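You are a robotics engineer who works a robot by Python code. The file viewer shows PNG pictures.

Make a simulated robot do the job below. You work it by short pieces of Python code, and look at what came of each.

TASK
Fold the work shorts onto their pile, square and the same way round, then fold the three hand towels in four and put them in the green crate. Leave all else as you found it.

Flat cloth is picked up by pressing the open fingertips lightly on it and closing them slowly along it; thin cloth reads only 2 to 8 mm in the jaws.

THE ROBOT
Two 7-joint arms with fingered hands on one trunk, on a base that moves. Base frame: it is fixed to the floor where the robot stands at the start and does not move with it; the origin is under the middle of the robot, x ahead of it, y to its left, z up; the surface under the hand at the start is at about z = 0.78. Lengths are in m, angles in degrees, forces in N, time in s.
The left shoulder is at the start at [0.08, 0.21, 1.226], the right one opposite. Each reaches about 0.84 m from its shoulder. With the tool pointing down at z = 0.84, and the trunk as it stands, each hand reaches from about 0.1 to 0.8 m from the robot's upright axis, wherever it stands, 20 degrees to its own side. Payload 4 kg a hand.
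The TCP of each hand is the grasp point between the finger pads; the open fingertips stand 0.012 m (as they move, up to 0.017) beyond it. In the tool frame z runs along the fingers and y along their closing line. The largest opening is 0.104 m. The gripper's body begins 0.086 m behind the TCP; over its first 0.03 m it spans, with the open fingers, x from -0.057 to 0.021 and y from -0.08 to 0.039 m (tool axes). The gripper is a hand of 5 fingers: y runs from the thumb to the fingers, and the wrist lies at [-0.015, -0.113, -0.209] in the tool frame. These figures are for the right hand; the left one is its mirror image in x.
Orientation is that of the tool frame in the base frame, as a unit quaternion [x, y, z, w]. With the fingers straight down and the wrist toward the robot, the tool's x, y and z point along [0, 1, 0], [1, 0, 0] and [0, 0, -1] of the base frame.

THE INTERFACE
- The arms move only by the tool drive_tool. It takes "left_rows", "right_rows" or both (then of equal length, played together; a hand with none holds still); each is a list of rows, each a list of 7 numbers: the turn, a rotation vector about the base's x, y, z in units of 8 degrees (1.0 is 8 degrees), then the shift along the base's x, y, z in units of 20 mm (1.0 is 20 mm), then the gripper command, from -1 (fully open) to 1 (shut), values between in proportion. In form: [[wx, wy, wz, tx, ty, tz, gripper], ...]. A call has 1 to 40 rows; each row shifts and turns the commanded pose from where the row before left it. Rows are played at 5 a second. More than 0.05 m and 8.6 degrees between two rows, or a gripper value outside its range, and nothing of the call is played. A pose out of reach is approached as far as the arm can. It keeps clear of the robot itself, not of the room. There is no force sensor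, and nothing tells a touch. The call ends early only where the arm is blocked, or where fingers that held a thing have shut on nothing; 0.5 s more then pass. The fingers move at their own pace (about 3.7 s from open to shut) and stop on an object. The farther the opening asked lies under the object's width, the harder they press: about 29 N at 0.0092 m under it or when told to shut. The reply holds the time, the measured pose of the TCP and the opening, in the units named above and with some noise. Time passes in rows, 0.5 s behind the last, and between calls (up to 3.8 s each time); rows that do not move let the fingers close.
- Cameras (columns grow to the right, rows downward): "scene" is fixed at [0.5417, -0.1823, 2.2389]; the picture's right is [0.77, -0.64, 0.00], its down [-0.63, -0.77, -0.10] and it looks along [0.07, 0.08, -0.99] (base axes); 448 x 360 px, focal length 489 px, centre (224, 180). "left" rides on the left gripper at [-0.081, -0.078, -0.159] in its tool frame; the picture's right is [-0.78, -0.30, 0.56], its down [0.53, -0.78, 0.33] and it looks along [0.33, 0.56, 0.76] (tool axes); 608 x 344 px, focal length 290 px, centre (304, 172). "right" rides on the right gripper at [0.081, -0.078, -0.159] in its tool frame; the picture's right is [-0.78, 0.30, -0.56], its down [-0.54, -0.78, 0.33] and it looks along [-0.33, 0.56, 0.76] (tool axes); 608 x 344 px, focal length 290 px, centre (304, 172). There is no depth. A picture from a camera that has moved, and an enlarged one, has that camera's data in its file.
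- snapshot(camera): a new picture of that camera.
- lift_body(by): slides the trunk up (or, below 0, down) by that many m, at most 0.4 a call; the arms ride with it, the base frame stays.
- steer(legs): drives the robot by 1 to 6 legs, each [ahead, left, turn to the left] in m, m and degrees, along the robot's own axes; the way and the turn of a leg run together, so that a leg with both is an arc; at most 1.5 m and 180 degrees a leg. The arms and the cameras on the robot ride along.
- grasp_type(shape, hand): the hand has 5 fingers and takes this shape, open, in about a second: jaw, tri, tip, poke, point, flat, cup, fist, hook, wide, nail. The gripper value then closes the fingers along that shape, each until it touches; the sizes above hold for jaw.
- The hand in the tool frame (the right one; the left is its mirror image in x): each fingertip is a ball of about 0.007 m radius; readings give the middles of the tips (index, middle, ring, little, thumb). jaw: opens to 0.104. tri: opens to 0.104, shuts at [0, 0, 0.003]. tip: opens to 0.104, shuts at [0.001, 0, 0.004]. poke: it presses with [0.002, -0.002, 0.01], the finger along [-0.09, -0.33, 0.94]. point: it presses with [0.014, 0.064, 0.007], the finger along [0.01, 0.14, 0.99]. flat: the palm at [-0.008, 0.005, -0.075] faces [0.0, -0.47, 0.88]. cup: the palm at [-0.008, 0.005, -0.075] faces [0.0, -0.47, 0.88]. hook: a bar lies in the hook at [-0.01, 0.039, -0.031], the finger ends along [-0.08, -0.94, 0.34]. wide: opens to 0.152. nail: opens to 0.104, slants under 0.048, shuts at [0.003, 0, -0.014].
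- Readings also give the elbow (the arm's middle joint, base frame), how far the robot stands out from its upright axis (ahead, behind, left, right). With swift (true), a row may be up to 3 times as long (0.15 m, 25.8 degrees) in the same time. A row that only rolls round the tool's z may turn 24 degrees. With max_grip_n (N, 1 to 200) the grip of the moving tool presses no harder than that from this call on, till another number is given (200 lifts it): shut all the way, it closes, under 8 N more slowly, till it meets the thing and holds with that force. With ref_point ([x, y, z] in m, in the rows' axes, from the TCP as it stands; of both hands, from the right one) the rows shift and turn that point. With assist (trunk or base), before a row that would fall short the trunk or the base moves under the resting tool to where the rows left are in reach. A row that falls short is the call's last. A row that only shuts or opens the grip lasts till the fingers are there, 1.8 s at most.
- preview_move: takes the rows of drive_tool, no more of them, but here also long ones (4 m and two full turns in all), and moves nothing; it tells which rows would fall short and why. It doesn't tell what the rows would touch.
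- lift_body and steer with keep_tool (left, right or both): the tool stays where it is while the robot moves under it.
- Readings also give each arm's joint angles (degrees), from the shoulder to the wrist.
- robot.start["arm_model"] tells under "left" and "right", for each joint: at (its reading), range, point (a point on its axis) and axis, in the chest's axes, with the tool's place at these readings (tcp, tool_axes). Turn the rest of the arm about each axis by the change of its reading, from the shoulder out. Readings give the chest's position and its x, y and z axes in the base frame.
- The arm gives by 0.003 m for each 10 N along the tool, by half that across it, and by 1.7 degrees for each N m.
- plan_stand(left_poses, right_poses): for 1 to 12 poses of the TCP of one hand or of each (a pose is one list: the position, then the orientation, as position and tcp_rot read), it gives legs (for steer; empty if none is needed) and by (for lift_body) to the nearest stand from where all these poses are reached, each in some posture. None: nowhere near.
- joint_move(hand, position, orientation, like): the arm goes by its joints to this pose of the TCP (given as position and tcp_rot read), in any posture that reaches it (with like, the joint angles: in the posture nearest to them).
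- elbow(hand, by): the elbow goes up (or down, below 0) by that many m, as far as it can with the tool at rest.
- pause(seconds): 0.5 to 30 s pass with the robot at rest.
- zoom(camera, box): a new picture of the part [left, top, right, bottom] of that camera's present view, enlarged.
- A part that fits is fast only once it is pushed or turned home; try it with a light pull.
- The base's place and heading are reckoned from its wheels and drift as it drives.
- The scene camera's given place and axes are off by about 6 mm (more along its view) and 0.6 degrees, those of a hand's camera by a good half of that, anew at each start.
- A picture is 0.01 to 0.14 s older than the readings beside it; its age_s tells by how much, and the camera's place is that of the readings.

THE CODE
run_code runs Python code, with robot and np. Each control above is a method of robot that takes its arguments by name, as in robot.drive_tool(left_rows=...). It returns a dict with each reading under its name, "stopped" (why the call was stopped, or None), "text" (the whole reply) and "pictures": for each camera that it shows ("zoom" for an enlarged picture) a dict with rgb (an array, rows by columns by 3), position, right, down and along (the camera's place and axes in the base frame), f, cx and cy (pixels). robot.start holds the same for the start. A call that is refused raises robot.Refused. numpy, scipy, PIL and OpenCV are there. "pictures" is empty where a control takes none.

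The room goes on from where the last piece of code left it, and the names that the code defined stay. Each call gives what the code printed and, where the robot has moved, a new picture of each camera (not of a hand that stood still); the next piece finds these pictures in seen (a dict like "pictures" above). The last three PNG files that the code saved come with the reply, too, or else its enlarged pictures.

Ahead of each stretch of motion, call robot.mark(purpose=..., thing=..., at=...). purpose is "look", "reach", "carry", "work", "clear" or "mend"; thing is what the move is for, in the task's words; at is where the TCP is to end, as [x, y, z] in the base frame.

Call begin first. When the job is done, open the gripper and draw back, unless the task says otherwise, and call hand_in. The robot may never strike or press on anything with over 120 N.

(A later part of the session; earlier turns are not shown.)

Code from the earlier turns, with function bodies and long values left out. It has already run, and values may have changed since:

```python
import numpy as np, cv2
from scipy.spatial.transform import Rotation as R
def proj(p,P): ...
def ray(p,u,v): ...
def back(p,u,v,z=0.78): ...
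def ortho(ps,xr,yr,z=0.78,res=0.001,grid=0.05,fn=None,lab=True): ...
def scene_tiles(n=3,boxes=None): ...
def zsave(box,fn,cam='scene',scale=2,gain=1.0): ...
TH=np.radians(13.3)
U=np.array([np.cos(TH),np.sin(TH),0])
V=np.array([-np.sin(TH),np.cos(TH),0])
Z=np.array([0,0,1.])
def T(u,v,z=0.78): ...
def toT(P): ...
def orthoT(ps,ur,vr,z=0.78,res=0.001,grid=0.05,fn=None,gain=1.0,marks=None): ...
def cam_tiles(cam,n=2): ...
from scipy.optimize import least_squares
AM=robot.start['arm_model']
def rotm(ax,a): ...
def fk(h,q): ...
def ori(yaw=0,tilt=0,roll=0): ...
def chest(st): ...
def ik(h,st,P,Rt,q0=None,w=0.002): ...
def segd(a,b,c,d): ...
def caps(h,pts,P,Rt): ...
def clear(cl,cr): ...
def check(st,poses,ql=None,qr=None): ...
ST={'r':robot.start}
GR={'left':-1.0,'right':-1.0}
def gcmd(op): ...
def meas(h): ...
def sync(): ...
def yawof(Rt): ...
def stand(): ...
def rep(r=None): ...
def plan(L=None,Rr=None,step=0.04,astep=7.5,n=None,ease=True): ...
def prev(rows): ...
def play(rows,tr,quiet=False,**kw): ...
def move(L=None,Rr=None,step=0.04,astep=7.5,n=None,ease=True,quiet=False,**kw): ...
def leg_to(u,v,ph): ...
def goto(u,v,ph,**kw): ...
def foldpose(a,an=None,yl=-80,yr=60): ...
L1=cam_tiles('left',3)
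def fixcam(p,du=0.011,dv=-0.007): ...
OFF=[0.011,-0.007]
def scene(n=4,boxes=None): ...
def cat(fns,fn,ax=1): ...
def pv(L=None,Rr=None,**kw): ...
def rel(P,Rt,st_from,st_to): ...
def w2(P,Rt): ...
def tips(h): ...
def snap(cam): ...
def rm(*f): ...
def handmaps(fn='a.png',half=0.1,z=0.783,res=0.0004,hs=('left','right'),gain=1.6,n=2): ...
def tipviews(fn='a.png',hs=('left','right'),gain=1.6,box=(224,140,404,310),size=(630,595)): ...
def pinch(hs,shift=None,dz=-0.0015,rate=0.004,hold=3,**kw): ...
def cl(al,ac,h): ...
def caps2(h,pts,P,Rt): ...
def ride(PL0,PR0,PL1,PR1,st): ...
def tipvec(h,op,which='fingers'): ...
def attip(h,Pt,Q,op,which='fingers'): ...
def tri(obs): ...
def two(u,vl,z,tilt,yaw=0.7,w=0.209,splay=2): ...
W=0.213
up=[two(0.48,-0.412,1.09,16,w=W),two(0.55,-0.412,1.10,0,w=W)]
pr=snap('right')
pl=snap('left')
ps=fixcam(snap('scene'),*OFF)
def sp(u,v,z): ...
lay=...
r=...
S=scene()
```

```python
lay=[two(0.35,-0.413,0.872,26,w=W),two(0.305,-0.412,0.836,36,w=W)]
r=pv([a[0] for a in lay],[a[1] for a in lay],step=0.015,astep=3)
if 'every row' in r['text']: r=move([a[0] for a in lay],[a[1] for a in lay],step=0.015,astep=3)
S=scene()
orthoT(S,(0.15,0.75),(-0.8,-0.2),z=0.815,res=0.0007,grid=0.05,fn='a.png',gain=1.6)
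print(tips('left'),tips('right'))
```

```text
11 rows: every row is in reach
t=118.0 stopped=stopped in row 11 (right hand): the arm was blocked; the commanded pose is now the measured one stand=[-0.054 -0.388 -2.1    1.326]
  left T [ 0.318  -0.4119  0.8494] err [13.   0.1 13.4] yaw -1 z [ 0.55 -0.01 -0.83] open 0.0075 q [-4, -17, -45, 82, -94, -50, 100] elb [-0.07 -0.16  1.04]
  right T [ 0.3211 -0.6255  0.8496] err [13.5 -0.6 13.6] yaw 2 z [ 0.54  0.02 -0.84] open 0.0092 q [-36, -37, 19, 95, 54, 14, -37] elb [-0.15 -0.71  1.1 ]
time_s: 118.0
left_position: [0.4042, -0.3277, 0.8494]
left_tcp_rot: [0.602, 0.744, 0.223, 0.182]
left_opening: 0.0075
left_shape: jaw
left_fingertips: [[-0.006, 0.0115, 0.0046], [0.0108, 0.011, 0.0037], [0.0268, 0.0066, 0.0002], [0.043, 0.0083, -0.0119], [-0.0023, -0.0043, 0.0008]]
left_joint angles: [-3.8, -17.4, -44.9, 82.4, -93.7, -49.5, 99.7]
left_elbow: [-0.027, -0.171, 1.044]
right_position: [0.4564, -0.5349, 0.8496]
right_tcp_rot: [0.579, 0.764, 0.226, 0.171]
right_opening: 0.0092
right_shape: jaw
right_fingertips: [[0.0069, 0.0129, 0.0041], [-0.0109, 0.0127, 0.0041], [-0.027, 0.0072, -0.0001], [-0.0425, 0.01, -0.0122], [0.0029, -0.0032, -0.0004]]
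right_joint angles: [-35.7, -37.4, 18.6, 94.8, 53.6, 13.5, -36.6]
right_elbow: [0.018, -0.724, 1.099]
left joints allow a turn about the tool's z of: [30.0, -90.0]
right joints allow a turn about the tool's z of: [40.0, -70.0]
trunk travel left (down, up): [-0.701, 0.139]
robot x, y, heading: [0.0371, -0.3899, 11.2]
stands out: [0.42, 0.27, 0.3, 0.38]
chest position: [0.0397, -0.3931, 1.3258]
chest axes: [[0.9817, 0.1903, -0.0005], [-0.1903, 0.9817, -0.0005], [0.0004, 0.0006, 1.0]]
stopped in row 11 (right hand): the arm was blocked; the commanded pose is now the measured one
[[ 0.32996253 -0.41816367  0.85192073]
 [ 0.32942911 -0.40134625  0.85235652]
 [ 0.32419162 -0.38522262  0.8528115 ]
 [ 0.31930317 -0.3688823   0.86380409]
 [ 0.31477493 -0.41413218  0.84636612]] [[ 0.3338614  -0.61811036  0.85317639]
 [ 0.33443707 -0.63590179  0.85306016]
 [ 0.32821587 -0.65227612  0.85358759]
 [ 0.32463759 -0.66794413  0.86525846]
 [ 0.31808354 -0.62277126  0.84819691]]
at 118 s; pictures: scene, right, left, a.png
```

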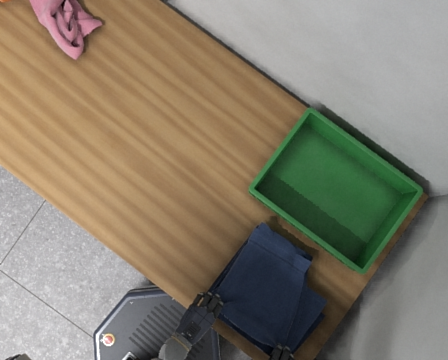

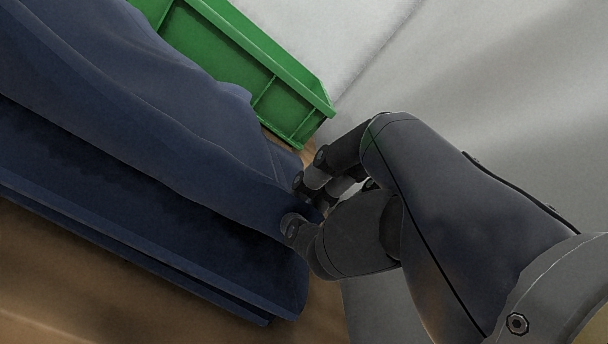

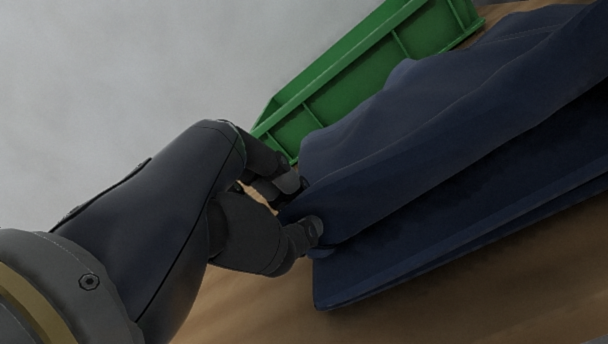

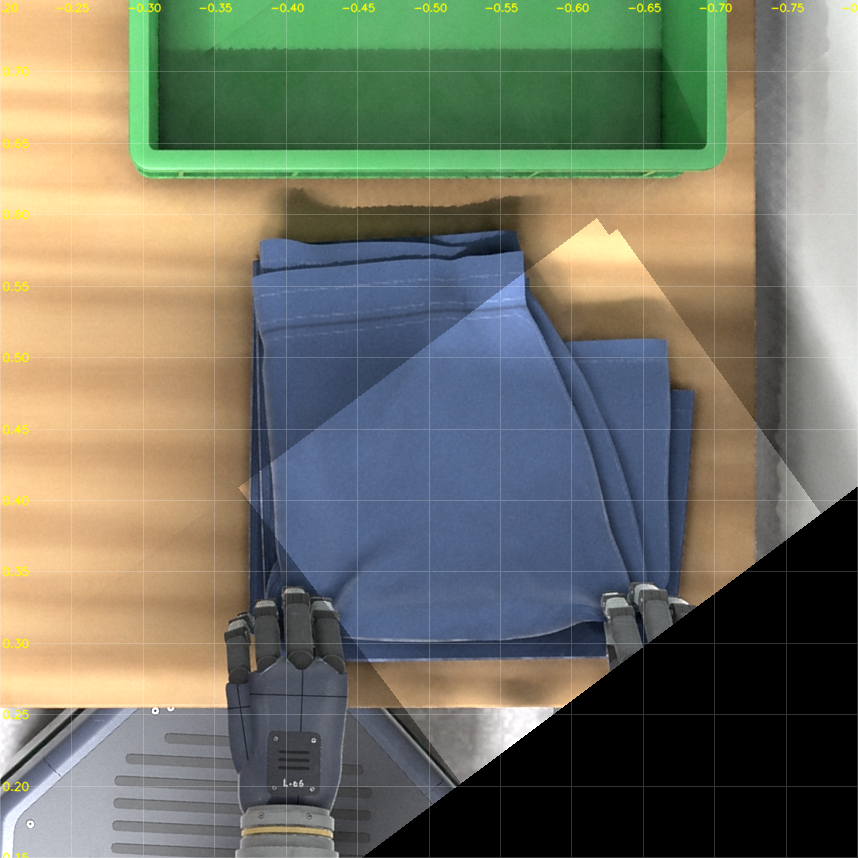

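```python
def swivel(h,st,P,Q,q0,angs):
    c,Rc=chest(st); m=AM[h]; lo,hi=np.array(m['range']).T
    _,_,pts=fk(h,q0); S_,E,Wp=pts[1],pts[3],pts[5]; ax=(Wp-S_)/np.linalg.norm(Wp-S_)
    p=Rc.T@(P-c); Rl=Rc.T@Q; q=np.array(q0,float); out=[]
    for a in angs:
        Et=S_+rotm(ax,np.radians(a))@(E-S_)
        def f(x):
            t,b,pp=fk(h,x); return np.r_[(t-p)*100,R.from_matrix(b@Rl.T).as_rotvec()*20,(pp[3]-Et)*10]
        s=least_squares(f,np.clip(q,lo+.1,hi-.1),bounds=(lo,hi)); q=s.x
        print(a,np.round(q),'res %.3f'%s.cost,'elb',np.round(toT(Rc@fk(h,q)[2][3]+c),3))
q0=np.array(ST['r']['right_joint angles'])
swivel('right',stand(),*meas('right'),q0,[0,10,20,30,40]); swivel('right',stand(),*meas('right'),q0,[-10,-20,-30,-40])
print(toT(back(snap('right'),345,330,0.0)))
zsave([200,150,480,344],'a.png',cam='right',gain=2.0)
```

```text
0 [-36. -37.  20.  94.  53.  13. -35.] res 0.000 elb [-0.15  -0.705  1.098]
10 [-24. -35.  17.  94.  13.   9.  -2.] res 0.000 elb [-0.159 -0.666  1.09 ]
20 [-11. -33.  13.  94. -38.  10.  43.] res 0.000 elb [-0.161 -0.626  1.084]
30 [  2. -32.   9.  94. -64.  16.  63.] res 0.001 elb [-0.157 -0.586  1.08 ]
40 [ 16. -31.   3.  94. -78.  23.  70.] res 0.001 elb [-0.145 -0.547  1.078]
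-10 [-47. -40.  22.  94.  71.  19. -48.] res 0.000 elb [-0.135 -0.741  1.107]
-20 [-57. -43.  23.  94.  82.  26. -52.] res 0.000 elb [-0.113 -0.775  1.117]
-30 [-67. -45.  23.  94.  90.  34. -53.] res 0.000 elb [-0.086 -0.803  1.128]
-40 [-76. -48.  22.  94.  96.  41. -52.] res 0.000 elb [-0.054 -0.826  1.14 ]
[ 1.13208715 -1.60782141  0.        ]
at 118 s; pictures: a.png
```

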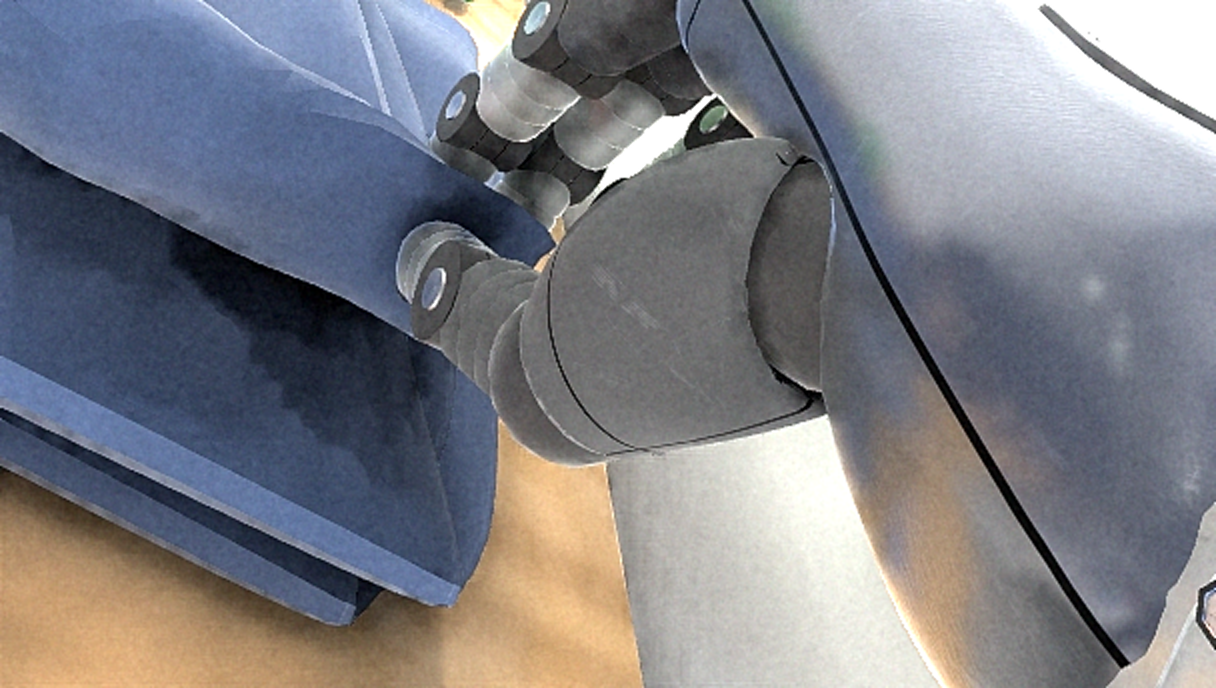

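```python
robot.mark(purpose='carry',thing='work shorts',at=T(0.303,-0.62,0.834).tolist())
r=robot.steer(legs=[[-0.018,0.006,0]]); ST['r']=r; sync(); rep()
if not r['stopped']:
    r=robot.lift_body(by=-0.015); ST['r']=r; sync(); rep()
S=scene()
orthoT(S,(0.15,0.75),(-0.8,-0.2),z=0.815,res=0.0007,grid=0.05,fn='a.png',gain=1.6)
```

```text
t=119.5 stopped=None stand=[-0.072 -0.385 -2.5    1.326]
  left T [ 0.2996 -0.4054  0.8497] err [0. 0. 0.] yaw -1 z [ 0.55 -0.01 -0.84] open 0.0075 q [-4, -17, -45, 82, -94, -50, 100] elb [-0.08 -0.15  1.04]
  right T [ 0.302  -0.619   0.8495] err [0. 0. 0.] yaw 2 z [ 0.54  0.02 -0.84] open 0.0092 q [-36, -38, 18, 95, 54, 14, -37] elb [-0.17 -0.7   1.1 ]
t=120.4 stopped=None stand=[-0.072 -0.385 -2.5    1.31 ]
  left T [ 0.2995 -0.406   0.8359] err [0. 0. 0.] yaw -1 z [ 0.55 -0.01 -0.83] open 0.0075 q [-4, -18, -45, 83, -93, -50, 99] elb [-0.08 -0.15  1.03]
  right T [ 0.3016 -0.6188  0.8347] err [0. 0. 0.] yaw 2 z [ 0.54  0.02 -0.84] open 0.0095 q [-35, -38, 18, 95, 54, 14, -37] elb [-0.17 -0.7   1.08]
at 120 s; pictures: scene, right, left, a.png
```

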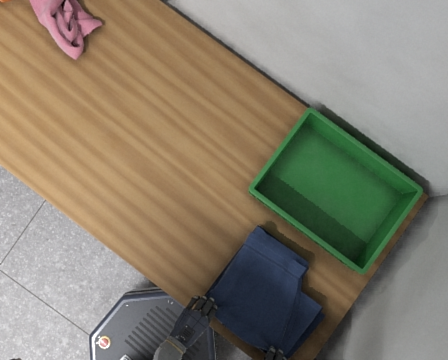

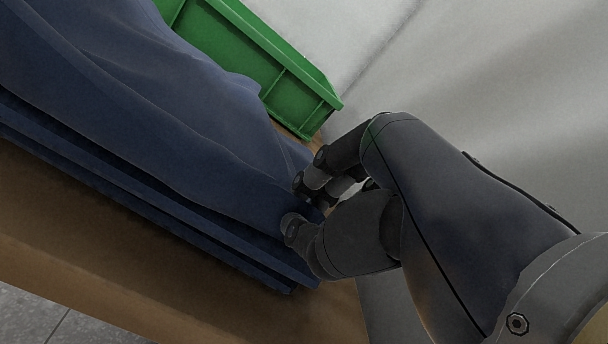

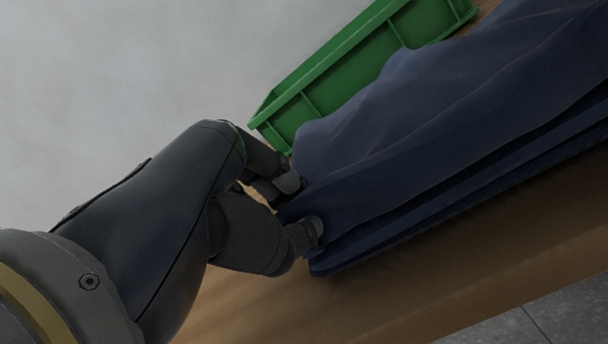

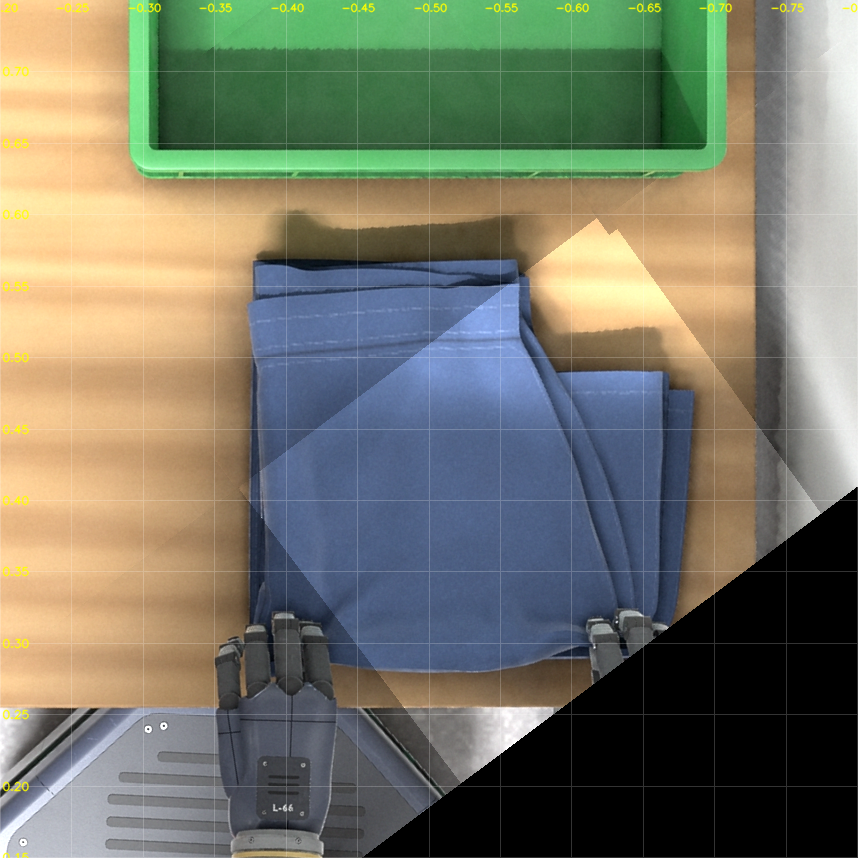

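```python
robot.mark(purpose='clear',thing='work shorts',at=T(0.22,-0.59,0.835).tolist())
g=gcmd(0.046)
rows=[[0,0,0,0,0,0,gcmd(0.02)],[0,0,0,0,0,0,gcmd(0.033)],[0,0,0,0,0,0,g]]
r=robot.drive_tool(left_rows=rows,right_rows=rows,max_grip_n=200); ST['r']=r; GR['left']=GR['right']=g; rep()
if not r['stopped']:
    r=robot.steer(legs=[[-0.085,0.012,0]]); ST['r']=r; sync(); rep()
S=scene()
orthoT(S,(0.15,0.75),(-0.8,-0.2),z=0.815,res=0.0007,grid=0.05,fn='a.png',gain=1.6)
```

```text
t=122.9 stopped=None stand=[-0.072 -0.385 -2.5    1.31 ]
  left T [ 0.3001 -0.4056  0.8348] err [ 0.6  0.4 -1.1] yaw -1 z [ 0.55 -0.01 -0.84] open 0.0439 q [-4, -18, -45, 83, -93, -50, 99] elb [-0.08 -0.15  1.03]
  right T [ 0.3024 -0.619   0.8339] err [ 0.8 -0.2 -0.8] yaw 2 z [ 0.54  0.02 -0.84] open 0.0428 q [-36, -38, 18, 95, 54, 14, -37] elb [-0.17 -0.7   1.08]
t=124.6 stopped=None stand=[-0.152 -0.37  -2.2    1.31 ]
  left T [ 0.2178 -0.3897  0.8346] err [0. 0. 0.] yaw -1 z [ 0.55 -0.01 -0.84] open 0.0445 q [-4, -17, -45, 82, -93, -50, 99] elb [-0.17 -0.14  1.03]
  right T [ 0.2208 -0.6032  0.8344] err [0. 0. 0.] yaw 3 z [ 0.54  0.03 -0.84] open 0.0428 q [-36, -38, 18, 95, 54, 14, -37] elb [-0.25 -0.69  1.08]
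at 125 s; pictures: scene, right, left, a.png
```

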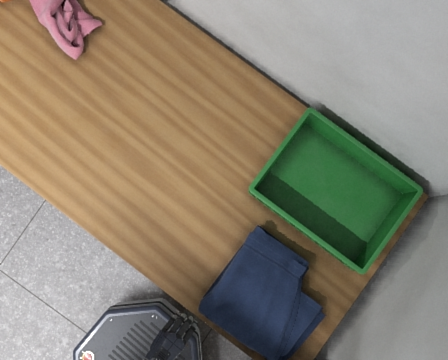

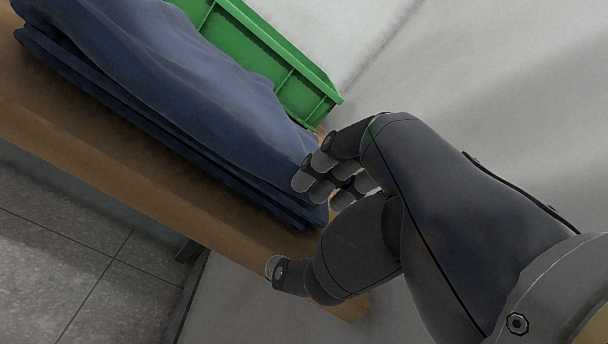

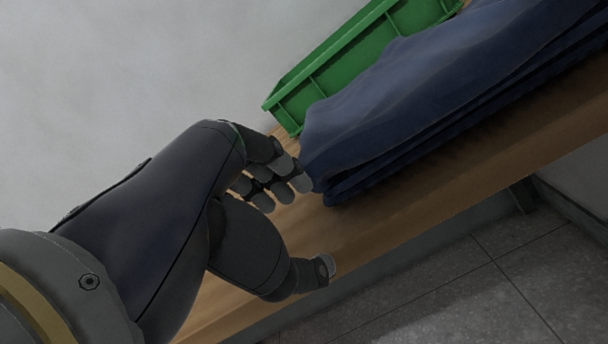

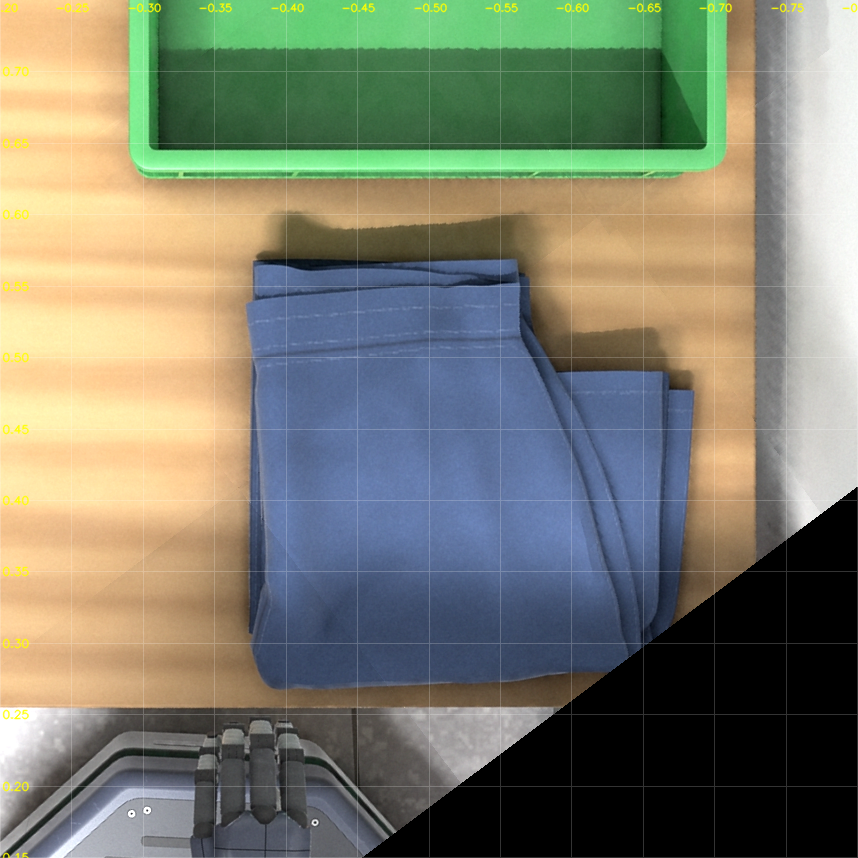

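```python
zsave([30,0,110,64],'a.png',gain=1.1)
orthoT(scene(boxes=[[0,0,75,60],[40,0,115,60],[20,30,95,90]]),(0.55,0.9),(0.28,0.72),z=0.80,res=0.0005,grid=0.05,fn='b.png')
orthoT(L1,(0.55,0.9),(0.28,0.72),z=0.80,res=0.0005,grid=0.05,fn='c.png',gain=1.3)
print(toT(L1[0]['position']))
```

```text
[0.35935088 0.34693666 1.1412    ]
at 125 s; pictures: a.png, b.png, c.png
```

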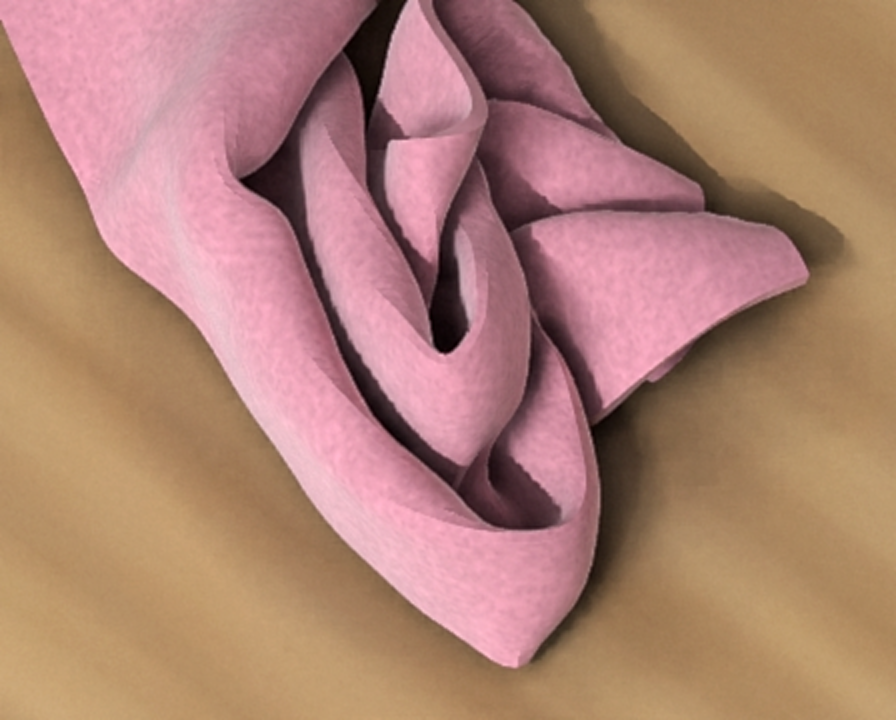

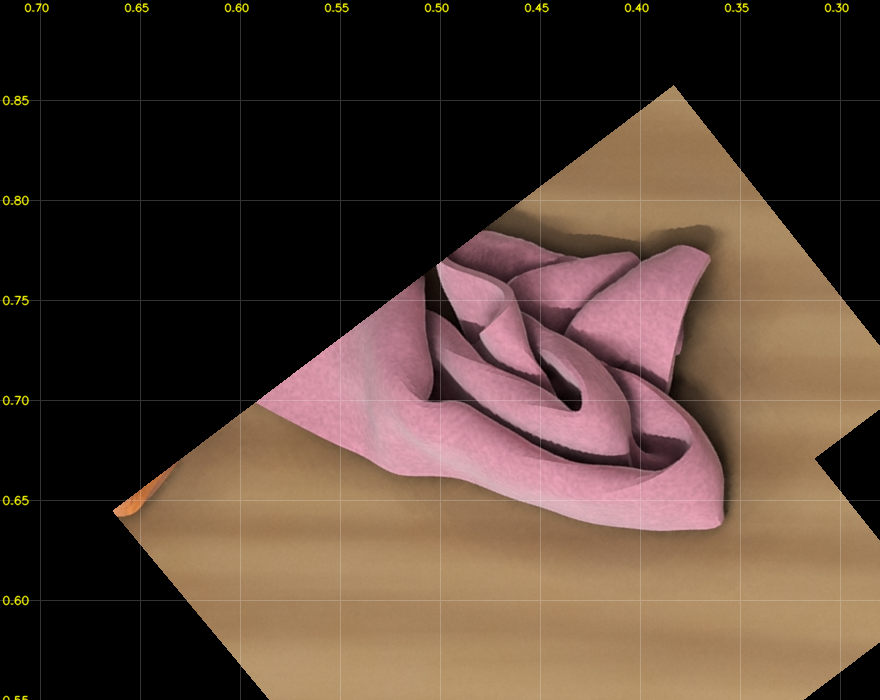

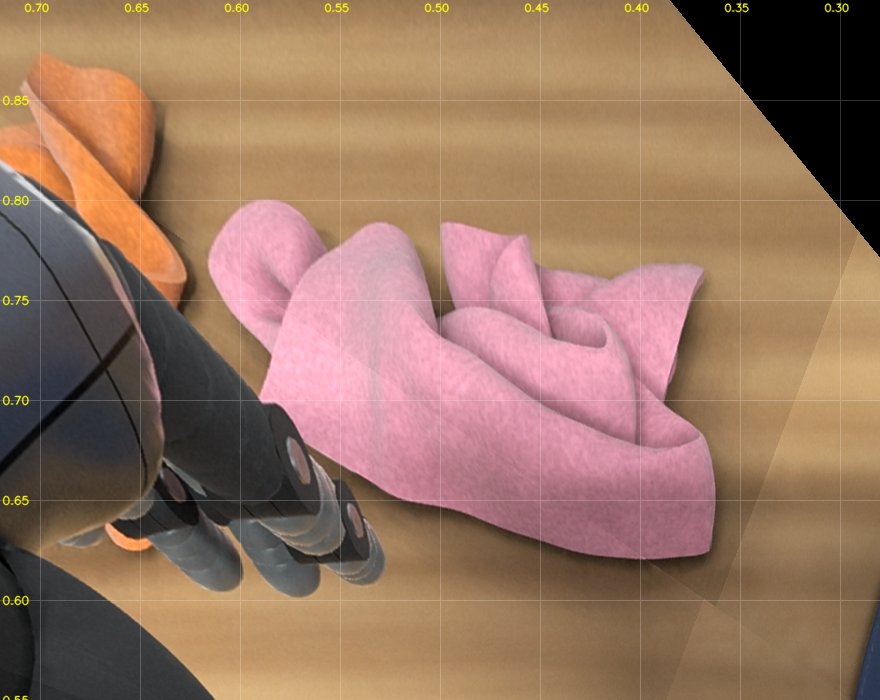

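```python
def legs_to(wps):
    x,y,hd=ST['r']['robot x, y, heading']; out=[]
    for (u,v,ph) in wps:
        P=T(u,v); d=P[:2]-[x,y]; dth=np.radians(ph)+TH-np.radians(hd); a=np.radians(hd)+dth/2
        loc=np.array([d[0]*np.cos(a)+d[1]*np.sin(a),-d[0]*np.sin(a)+d[1]*np.cos(a)])
        if abs(dth)>1e-6: loc*=(dth/2)/np.sin(dth/2)
        out.append([float(loc[0]),float(loc[1]),float(np.degrees(dth))]); x,y=P[:2]; hd+=np.degrees(dth)
    return out
def gotos(wps,**kw):
    r=robot.steer(legs=legs_to(wps),**kw); ST['r']=r; sync(); rep(); return r
robot.mark(purpose='reach',thing='pink hand towel',at=T(0.76,0.378,0.80).tolist())
r=gotos([(-0.15,-0.03,-2),(0.12,0.38,8)])
```

```text
t=129.8 stopped=None stand=[0.124 0.381 9.3   1.31 ]
  left T [0.4937 0.4346 0.8341] err [0. 0. 0.] yaw 10 z [ 0.54  0.09 -0.84] open 0.0445 q [-4, -17, -45, 82, -93, -50, 99] elb [0.07 0.61 1.03]
  right T [0.5375 0.2255 0.8341] err [0. 0. 0.] yaw 14 z [ 0.53  0.13 -0.84] open 0.0428 q [-36, -38, 18, 95, 54, 13, -37] elb [0.09 0.05 1.08]
at 130 s; pictures: scene, right, left
```

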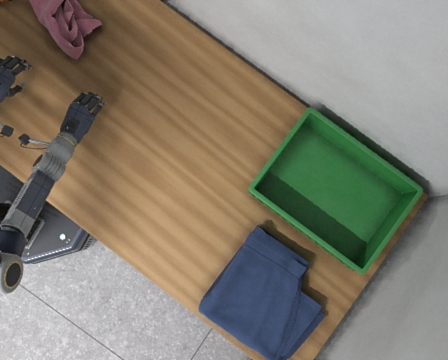

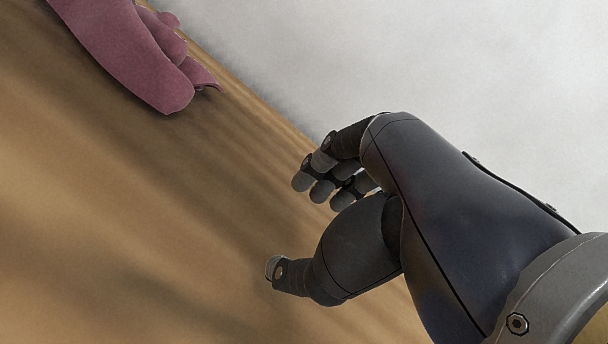

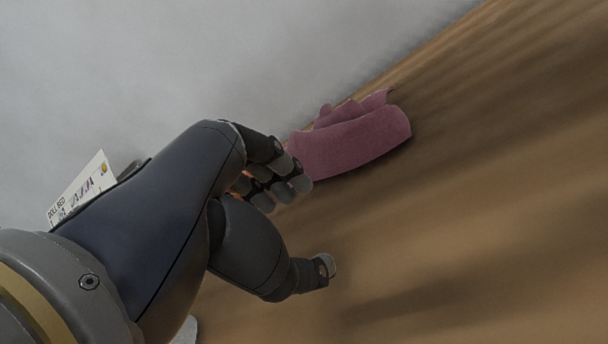

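```python
g=gcmd(0.05)
Rw=[(T(0.58,0.25,0.91),ori(20,20),None),(T(0.745,0.355,0.885),ori(49,2),g)]
Lw=[(T(0.50,0.50,0.92),ori(5,22),None),(T(0.50,0.60,1.0),ori(-15,15),None)]
r=pv(Lw,Rw)
r=move(Lw,Rw,step=0.035,astep=6)
```

```text
10 rows: every row is in reach
t=132.9 stopped=None stand=[0.124 0.382 9.3   1.31 ]
  left T [0.5005 0.5997 0.9999] err [ 0.5 -0.3 -0.1] yaw -15 z [ 0.25 -0.07 -0.97] open 0.0445 q [-11, -12, 18, 128, 27, -70, -27] elb [0.09 0.6  1.02]
  right T [0.7452 0.3551 0.8846] err [ 0.2  0.1 -0.4] yaw 49 z [ 0.02  0.03 -1.  ] open 0.0476 q [-5, 33, 9, 62, 23, -66, -48] elb [0.38 0.22 1.05]
at 133 s; pictures: scene, right, left
```

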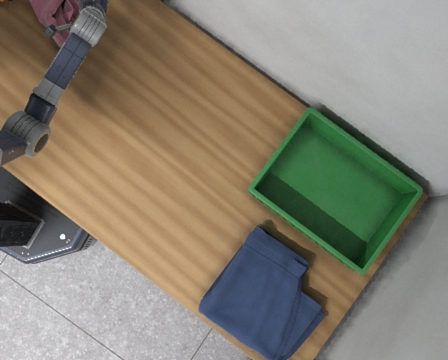

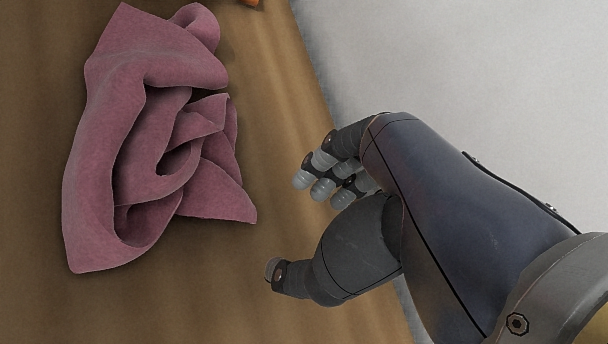

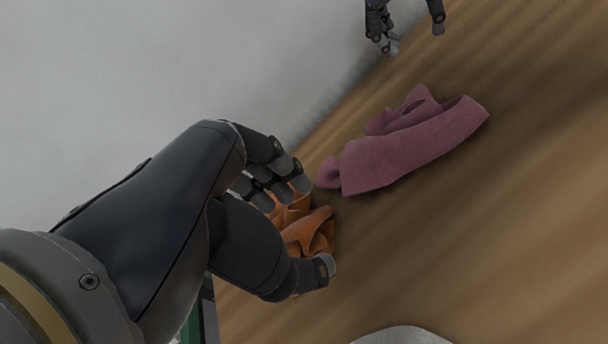

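```python
pz=zsave([150,110,310,250],'a.png',cam='right',gain=1.6)
pr=snap('right'); pl=snap('left')
print(toT(pr['position']))
for z in (0.785,0.795,0.805): print(z,toT(back(pr,255,223,z)),toT(back(pr,76,273,z)))
for z in (0.785,0.795,0.805): print(z,toT(back(pl,489,114,z)))
orthoT(cam_tiles('right',3),(0.55,0.9),(0.28,0.72),z=0.795,res=0.0005,grid=0.05,fn='b.png',gain=1.5)
```

```text
[0.62860802 0.34535161 1.0398    ]
0.785 [0.76557808 0.37610143 0.785     ] [0.6272054  0.37170507 0.785     ]
0.795 [0.76020248 0.3748946  0.795     ] [0.62726045 0.37067079 0.795     ]
0.805 [0.75482689 0.37368778 0.805     ] [0.6273155  0.36963651 0.805     ]
0.785 [0.63690194 0.36843334 0.785     ]
0.795 [0.62912589 0.37368474 0.795     ]
0.805 [0.62134983 0.37893615 0.805     ]
at 133 s; pictures: a.png, b.png
```

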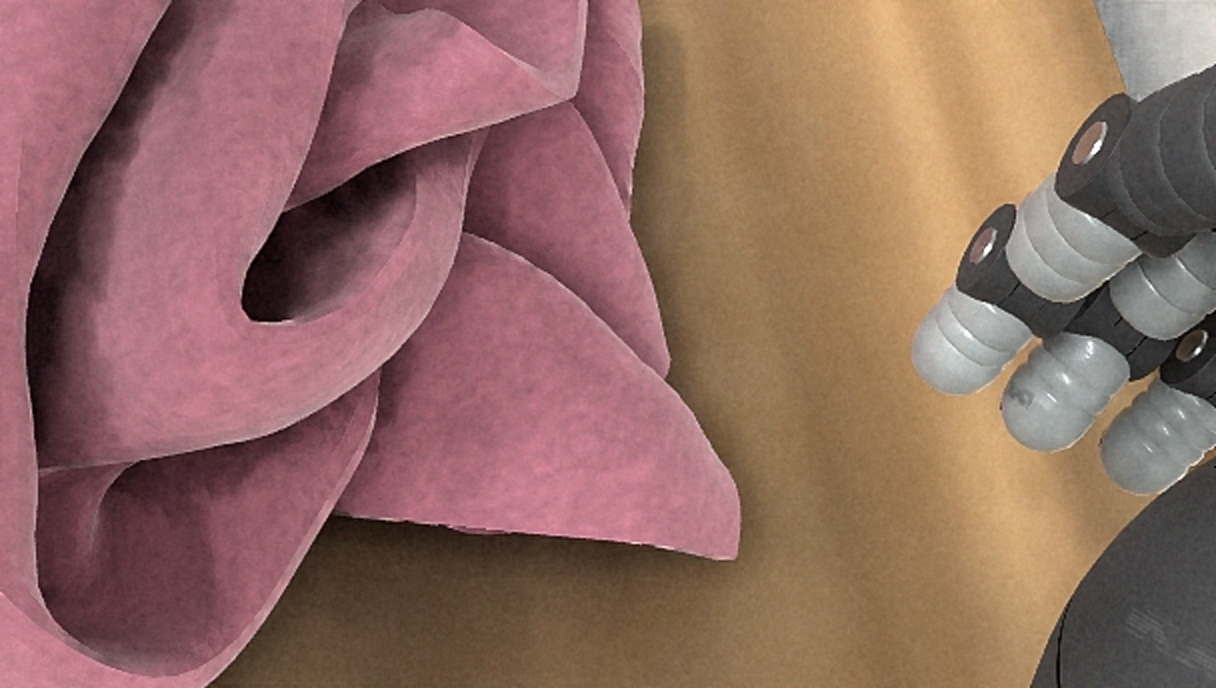

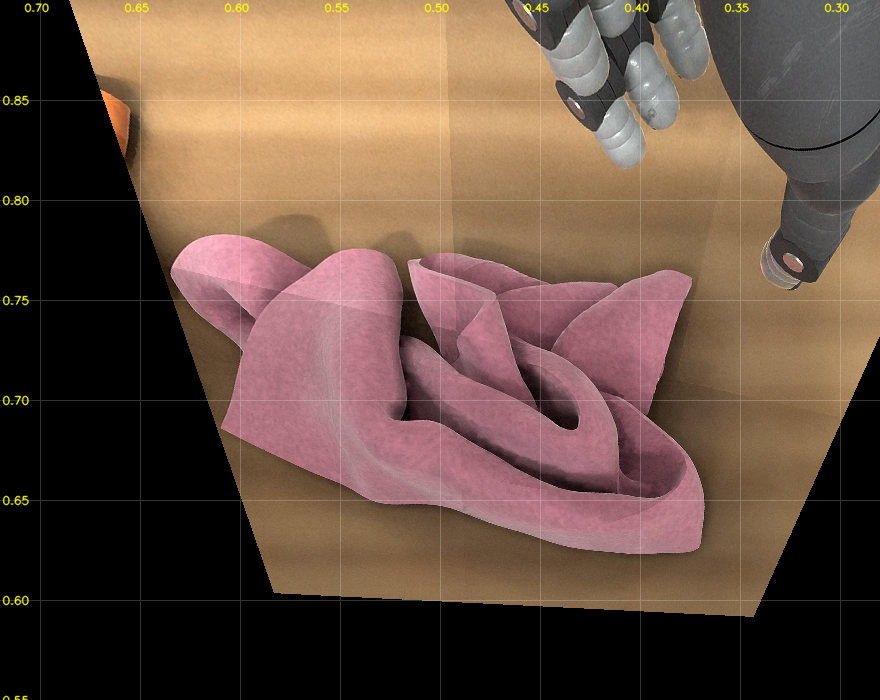

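```python
a=zsave([70,0,230,90],'a.png',cam='right',gain=1.6)
b=zsave([300,120,440,210],'b.png',cam='left',gain=2.0)
print(tri([(pr,122,2),(pl,342.5,195.5)]))
```

```text
(array([0.68292363, 0.5916032 , 0.8127431 ]), [0.0011, 0.0011])
at 133 s; pictures: a.png, b.png
```

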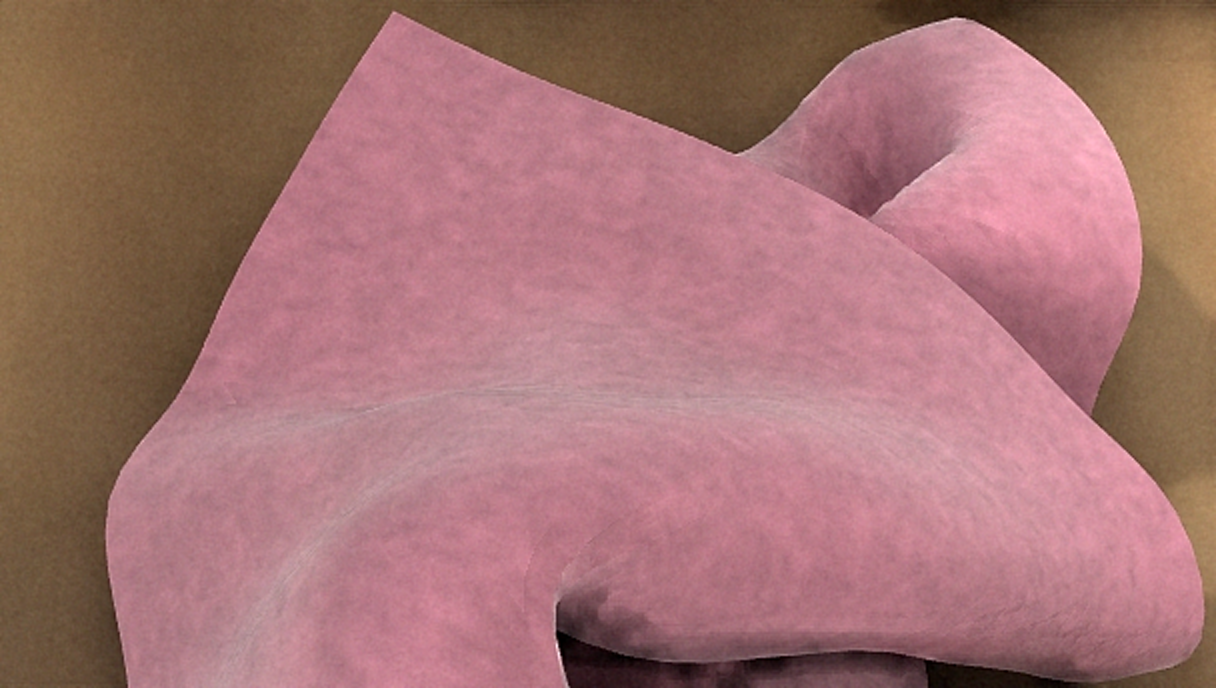

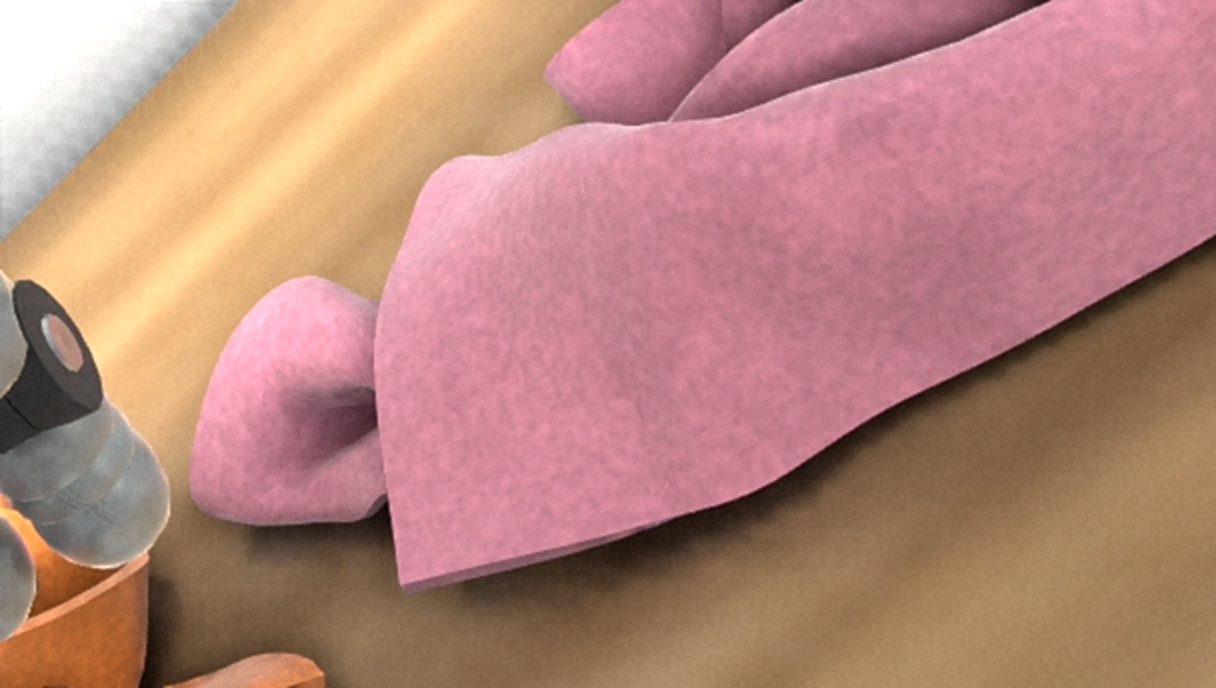

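```python
def zp(p,x,y,s=2): return (p,x/s,y/s)
print('corner',tri([zp(a,393,12),zp(b,402,583)]))
print('kink',tri([zp(a,120,475),zp(b,750,492)]))
print('far tip',tri([zp(a,1200,640),zp(b,460,157)]))
def curve3d(pa,A,pb,B,s=2,n=8):
    """for points along polyline A (in pa) find the best match on polyline B (in pb)"""
    def samp(C,m):
        C=np.array(C,float); d=np.r_[0,np.cumsum(np.linalg.norm(np.diff(C,axis=0),axis=1))]; t=np.linspace(0,d[-1],m)
        return np.c_[np.interp(t,d,C[:,0]),np.interp(t,d,C[:,1])]
    out=[]
    for x in samp(A,n):
        best=min((tri([(pa,x[0]/s,x[1]/s),(pb,y[0]/s,y[1]/s)]) for y in samp(B,150)),key=lambda t:t[1][0])
        out.append(best); print(np.round(best[0],3),best[1][0])
    return out
_=curve3d(a,[(393,12),(560,90),(735,153),(870,220),(1000,330)],b,[(402,583),(385,480),(373,350),(385,280),(425,180)],n=6)
for z in (0.785,0.80): print(z,toT(back(b,600/2,545/2,z)),toT(back(b,385/2,505/2,z)),toT(back(b,320/2,670/2,z)))
```

```text
corner (array([0.68249344, 0.5920925 , 0.81196582]), [0.0005, 0.0005])
kink (array([0.64998302, 0.53096748, 0.80048145]), [0.0002, 0.0002])
far tip (array([0.76797033, 0.52015621, 0.80941909]), [0.0036, 0.0036])
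[0.682 0.592 0.812] 0.0005
[0.695 0.589 0.81 ] 0.0001
[0.707 0.582 0.814] 0.0001
[0.719 0.573 0.819] 0.0
[0.733 0.566 0.818] 0.0
[0.748 0.563 0.81 ] 0.0
0.785 [0.67949369 0.55882558 0.785     ] [0.73133636 0.58810226 0.785     ] [0.70722516 0.62194149 0.785     ]
0.8 [0.66598634 0.55846298 0.8       ] [0.71558539 0.58647263 0.8       ] [0.69251766 0.61884739 0.8       ]
at 133 s; pictures: none, as the robot has not moved
```

```python
def hd(yaw): a=np.radians(yaw); return U*np.cos(a)+V*np.sin(a)
g=gcmd(0.04); Q=ori(-38,42); P1=T(0.691,0.571,0.812)
Lw=[(P1-hd(-38)*0.10+Z*0.07,ori(-33,36),g),(P1-hd(-38)*0.045+Z*0.008,Q,g)]
Rw=[(T(0.66,0.28,0.97),ori(25,5,25),None),(T(0.58,0.22,1.05),ori(-5,5,55),gcmd(0.06))]
r=pv(Lw,Rw)
robot.mark(purpose='reach',thing='pink hand towel',at=P1.tolist())
r=move(Lw,Rw,step=[0.035,0.025],astep=7)
print(tips('left'))
tipviews(hs=('left',),box=(204,90,424,290),size=(880,800))
```

```text
13 rows: every row is in reach
t=136.1 stopped=None stand=[0.124 0.382 9.3   1.31 ]
  left T [0.6558 0.5982 0.8198] err [ 0.3 -0.5 -0.2] yaw -38 z [ 0.53 -0.41 -0.74] open 0.0398 q [-1, 19, 30, 46, 79, -66, -116] elb [0.25 0.6  1.02]
  right T [0.5797 0.2197 1.05  ] err [-0.3 -0.3  0. ] yaw -9 z [ 0.16  0.8  -0.57] open 0.0609 q [8, -3, 33, 117, 60, -82, 6] elb [0.2  0.2  1.01]
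[[0.67073708 0.57956169 0.83415793]
 [0.67970646 0.59298112 0.83541449]
 [0.68907096 0.60646752 0.83771957]
 [0.69389102 0.62258395 0.84852177]
 [0.64044839 0.60965629 0.79832874]]
at 136 s; pictures: scene, right, left, a.png
```

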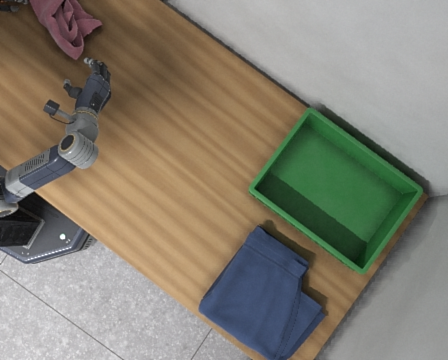

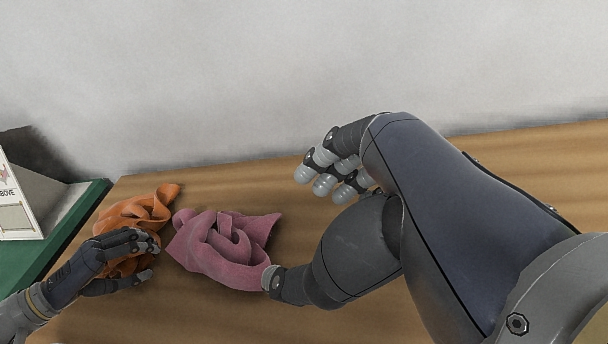

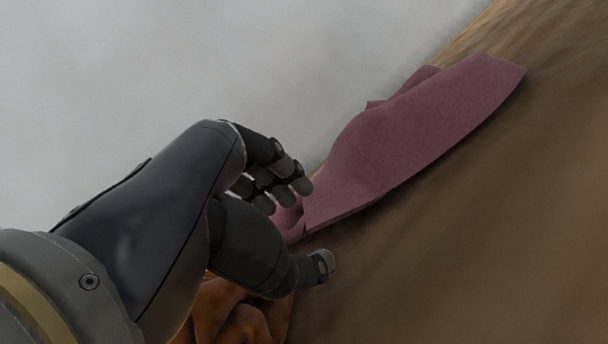

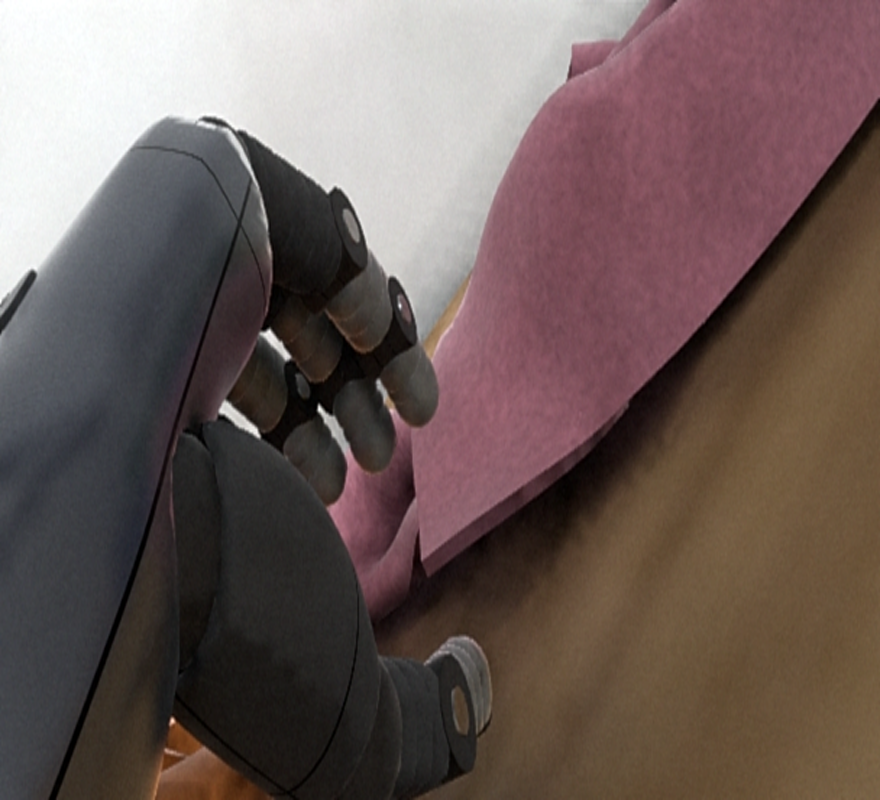

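```python
P1=T(0.690,0.574,0.814)
r=move(L=[(P1,Q,gcmd(0.034))],step=0.012,quiet=True)
def shut(h,n=5,**kw):
    hs=[h] if isinstance(h,str) else h
    rows={k+'_rows':[[0,0,0,0,0,0,1.0]]*n for k in hs}
    r=robot.drive_tool(**rows,**kw); ST['r']=r
    for k in hs: GR[k]=1.0
    rep(); return r
r=shut('left',1)
tipviews(hs=('left',),box=(204,90,424,290),size=(880,800))
```

```text
t=140.1 stopped=None stand=[0.124 0.382 9.3   1.31 ]
  left T [0.6905 0.5729 0.8131] err [ 0.5 -1.1 -0.9] yaw -38 z [ 0.53 -0.41 -0.74] open 0.0 q [-3, 24, 29, 37, 80, -62, -119] elb [0.28 0.6  1.03]
  right T [0.5798 0.2199 1.0499] err [-0.2 -0.1 -0.1] yaw -9 z [ 0.16  0.81 -0.57] open 0.0609 q [8, -3, 33, 117, 60, -82, 6] elb [0.2  0.2  1.01]
at 140 s; pictures: scene, left, a.png
```

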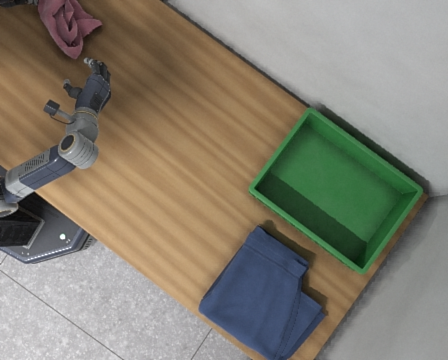

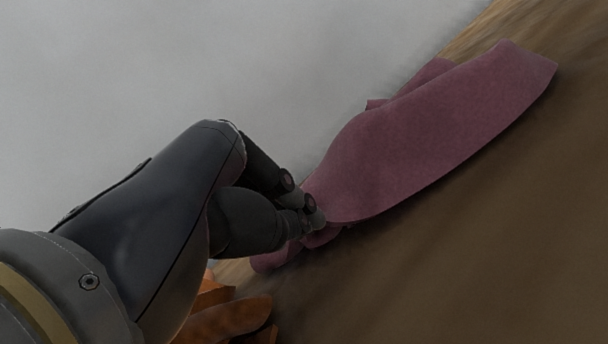

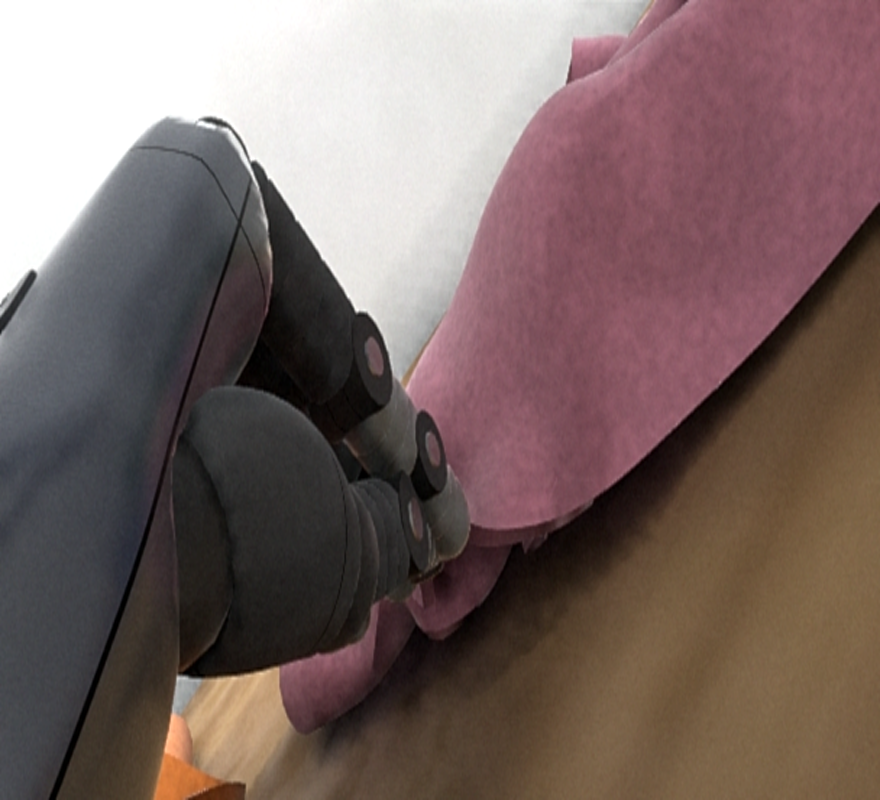

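```python
zsave([120,210,220,290],'a.png',cam='right',gain=1.8)
zsave([270,180,370,270],'b.png',cam='left',gain=2.8)
print(ST['r']['left_fingertips'])
```

```text
[[-0.0061, 0.0001, 0.0024], [0.0122, 0.0007, 0.005], [0.027, -0.0015, 0.0003], [0.0428, 0.0019, -0.0113], [0.0023, 0.0016, 0.0021]]
at 140 s; pictures: a.png, b.png
```

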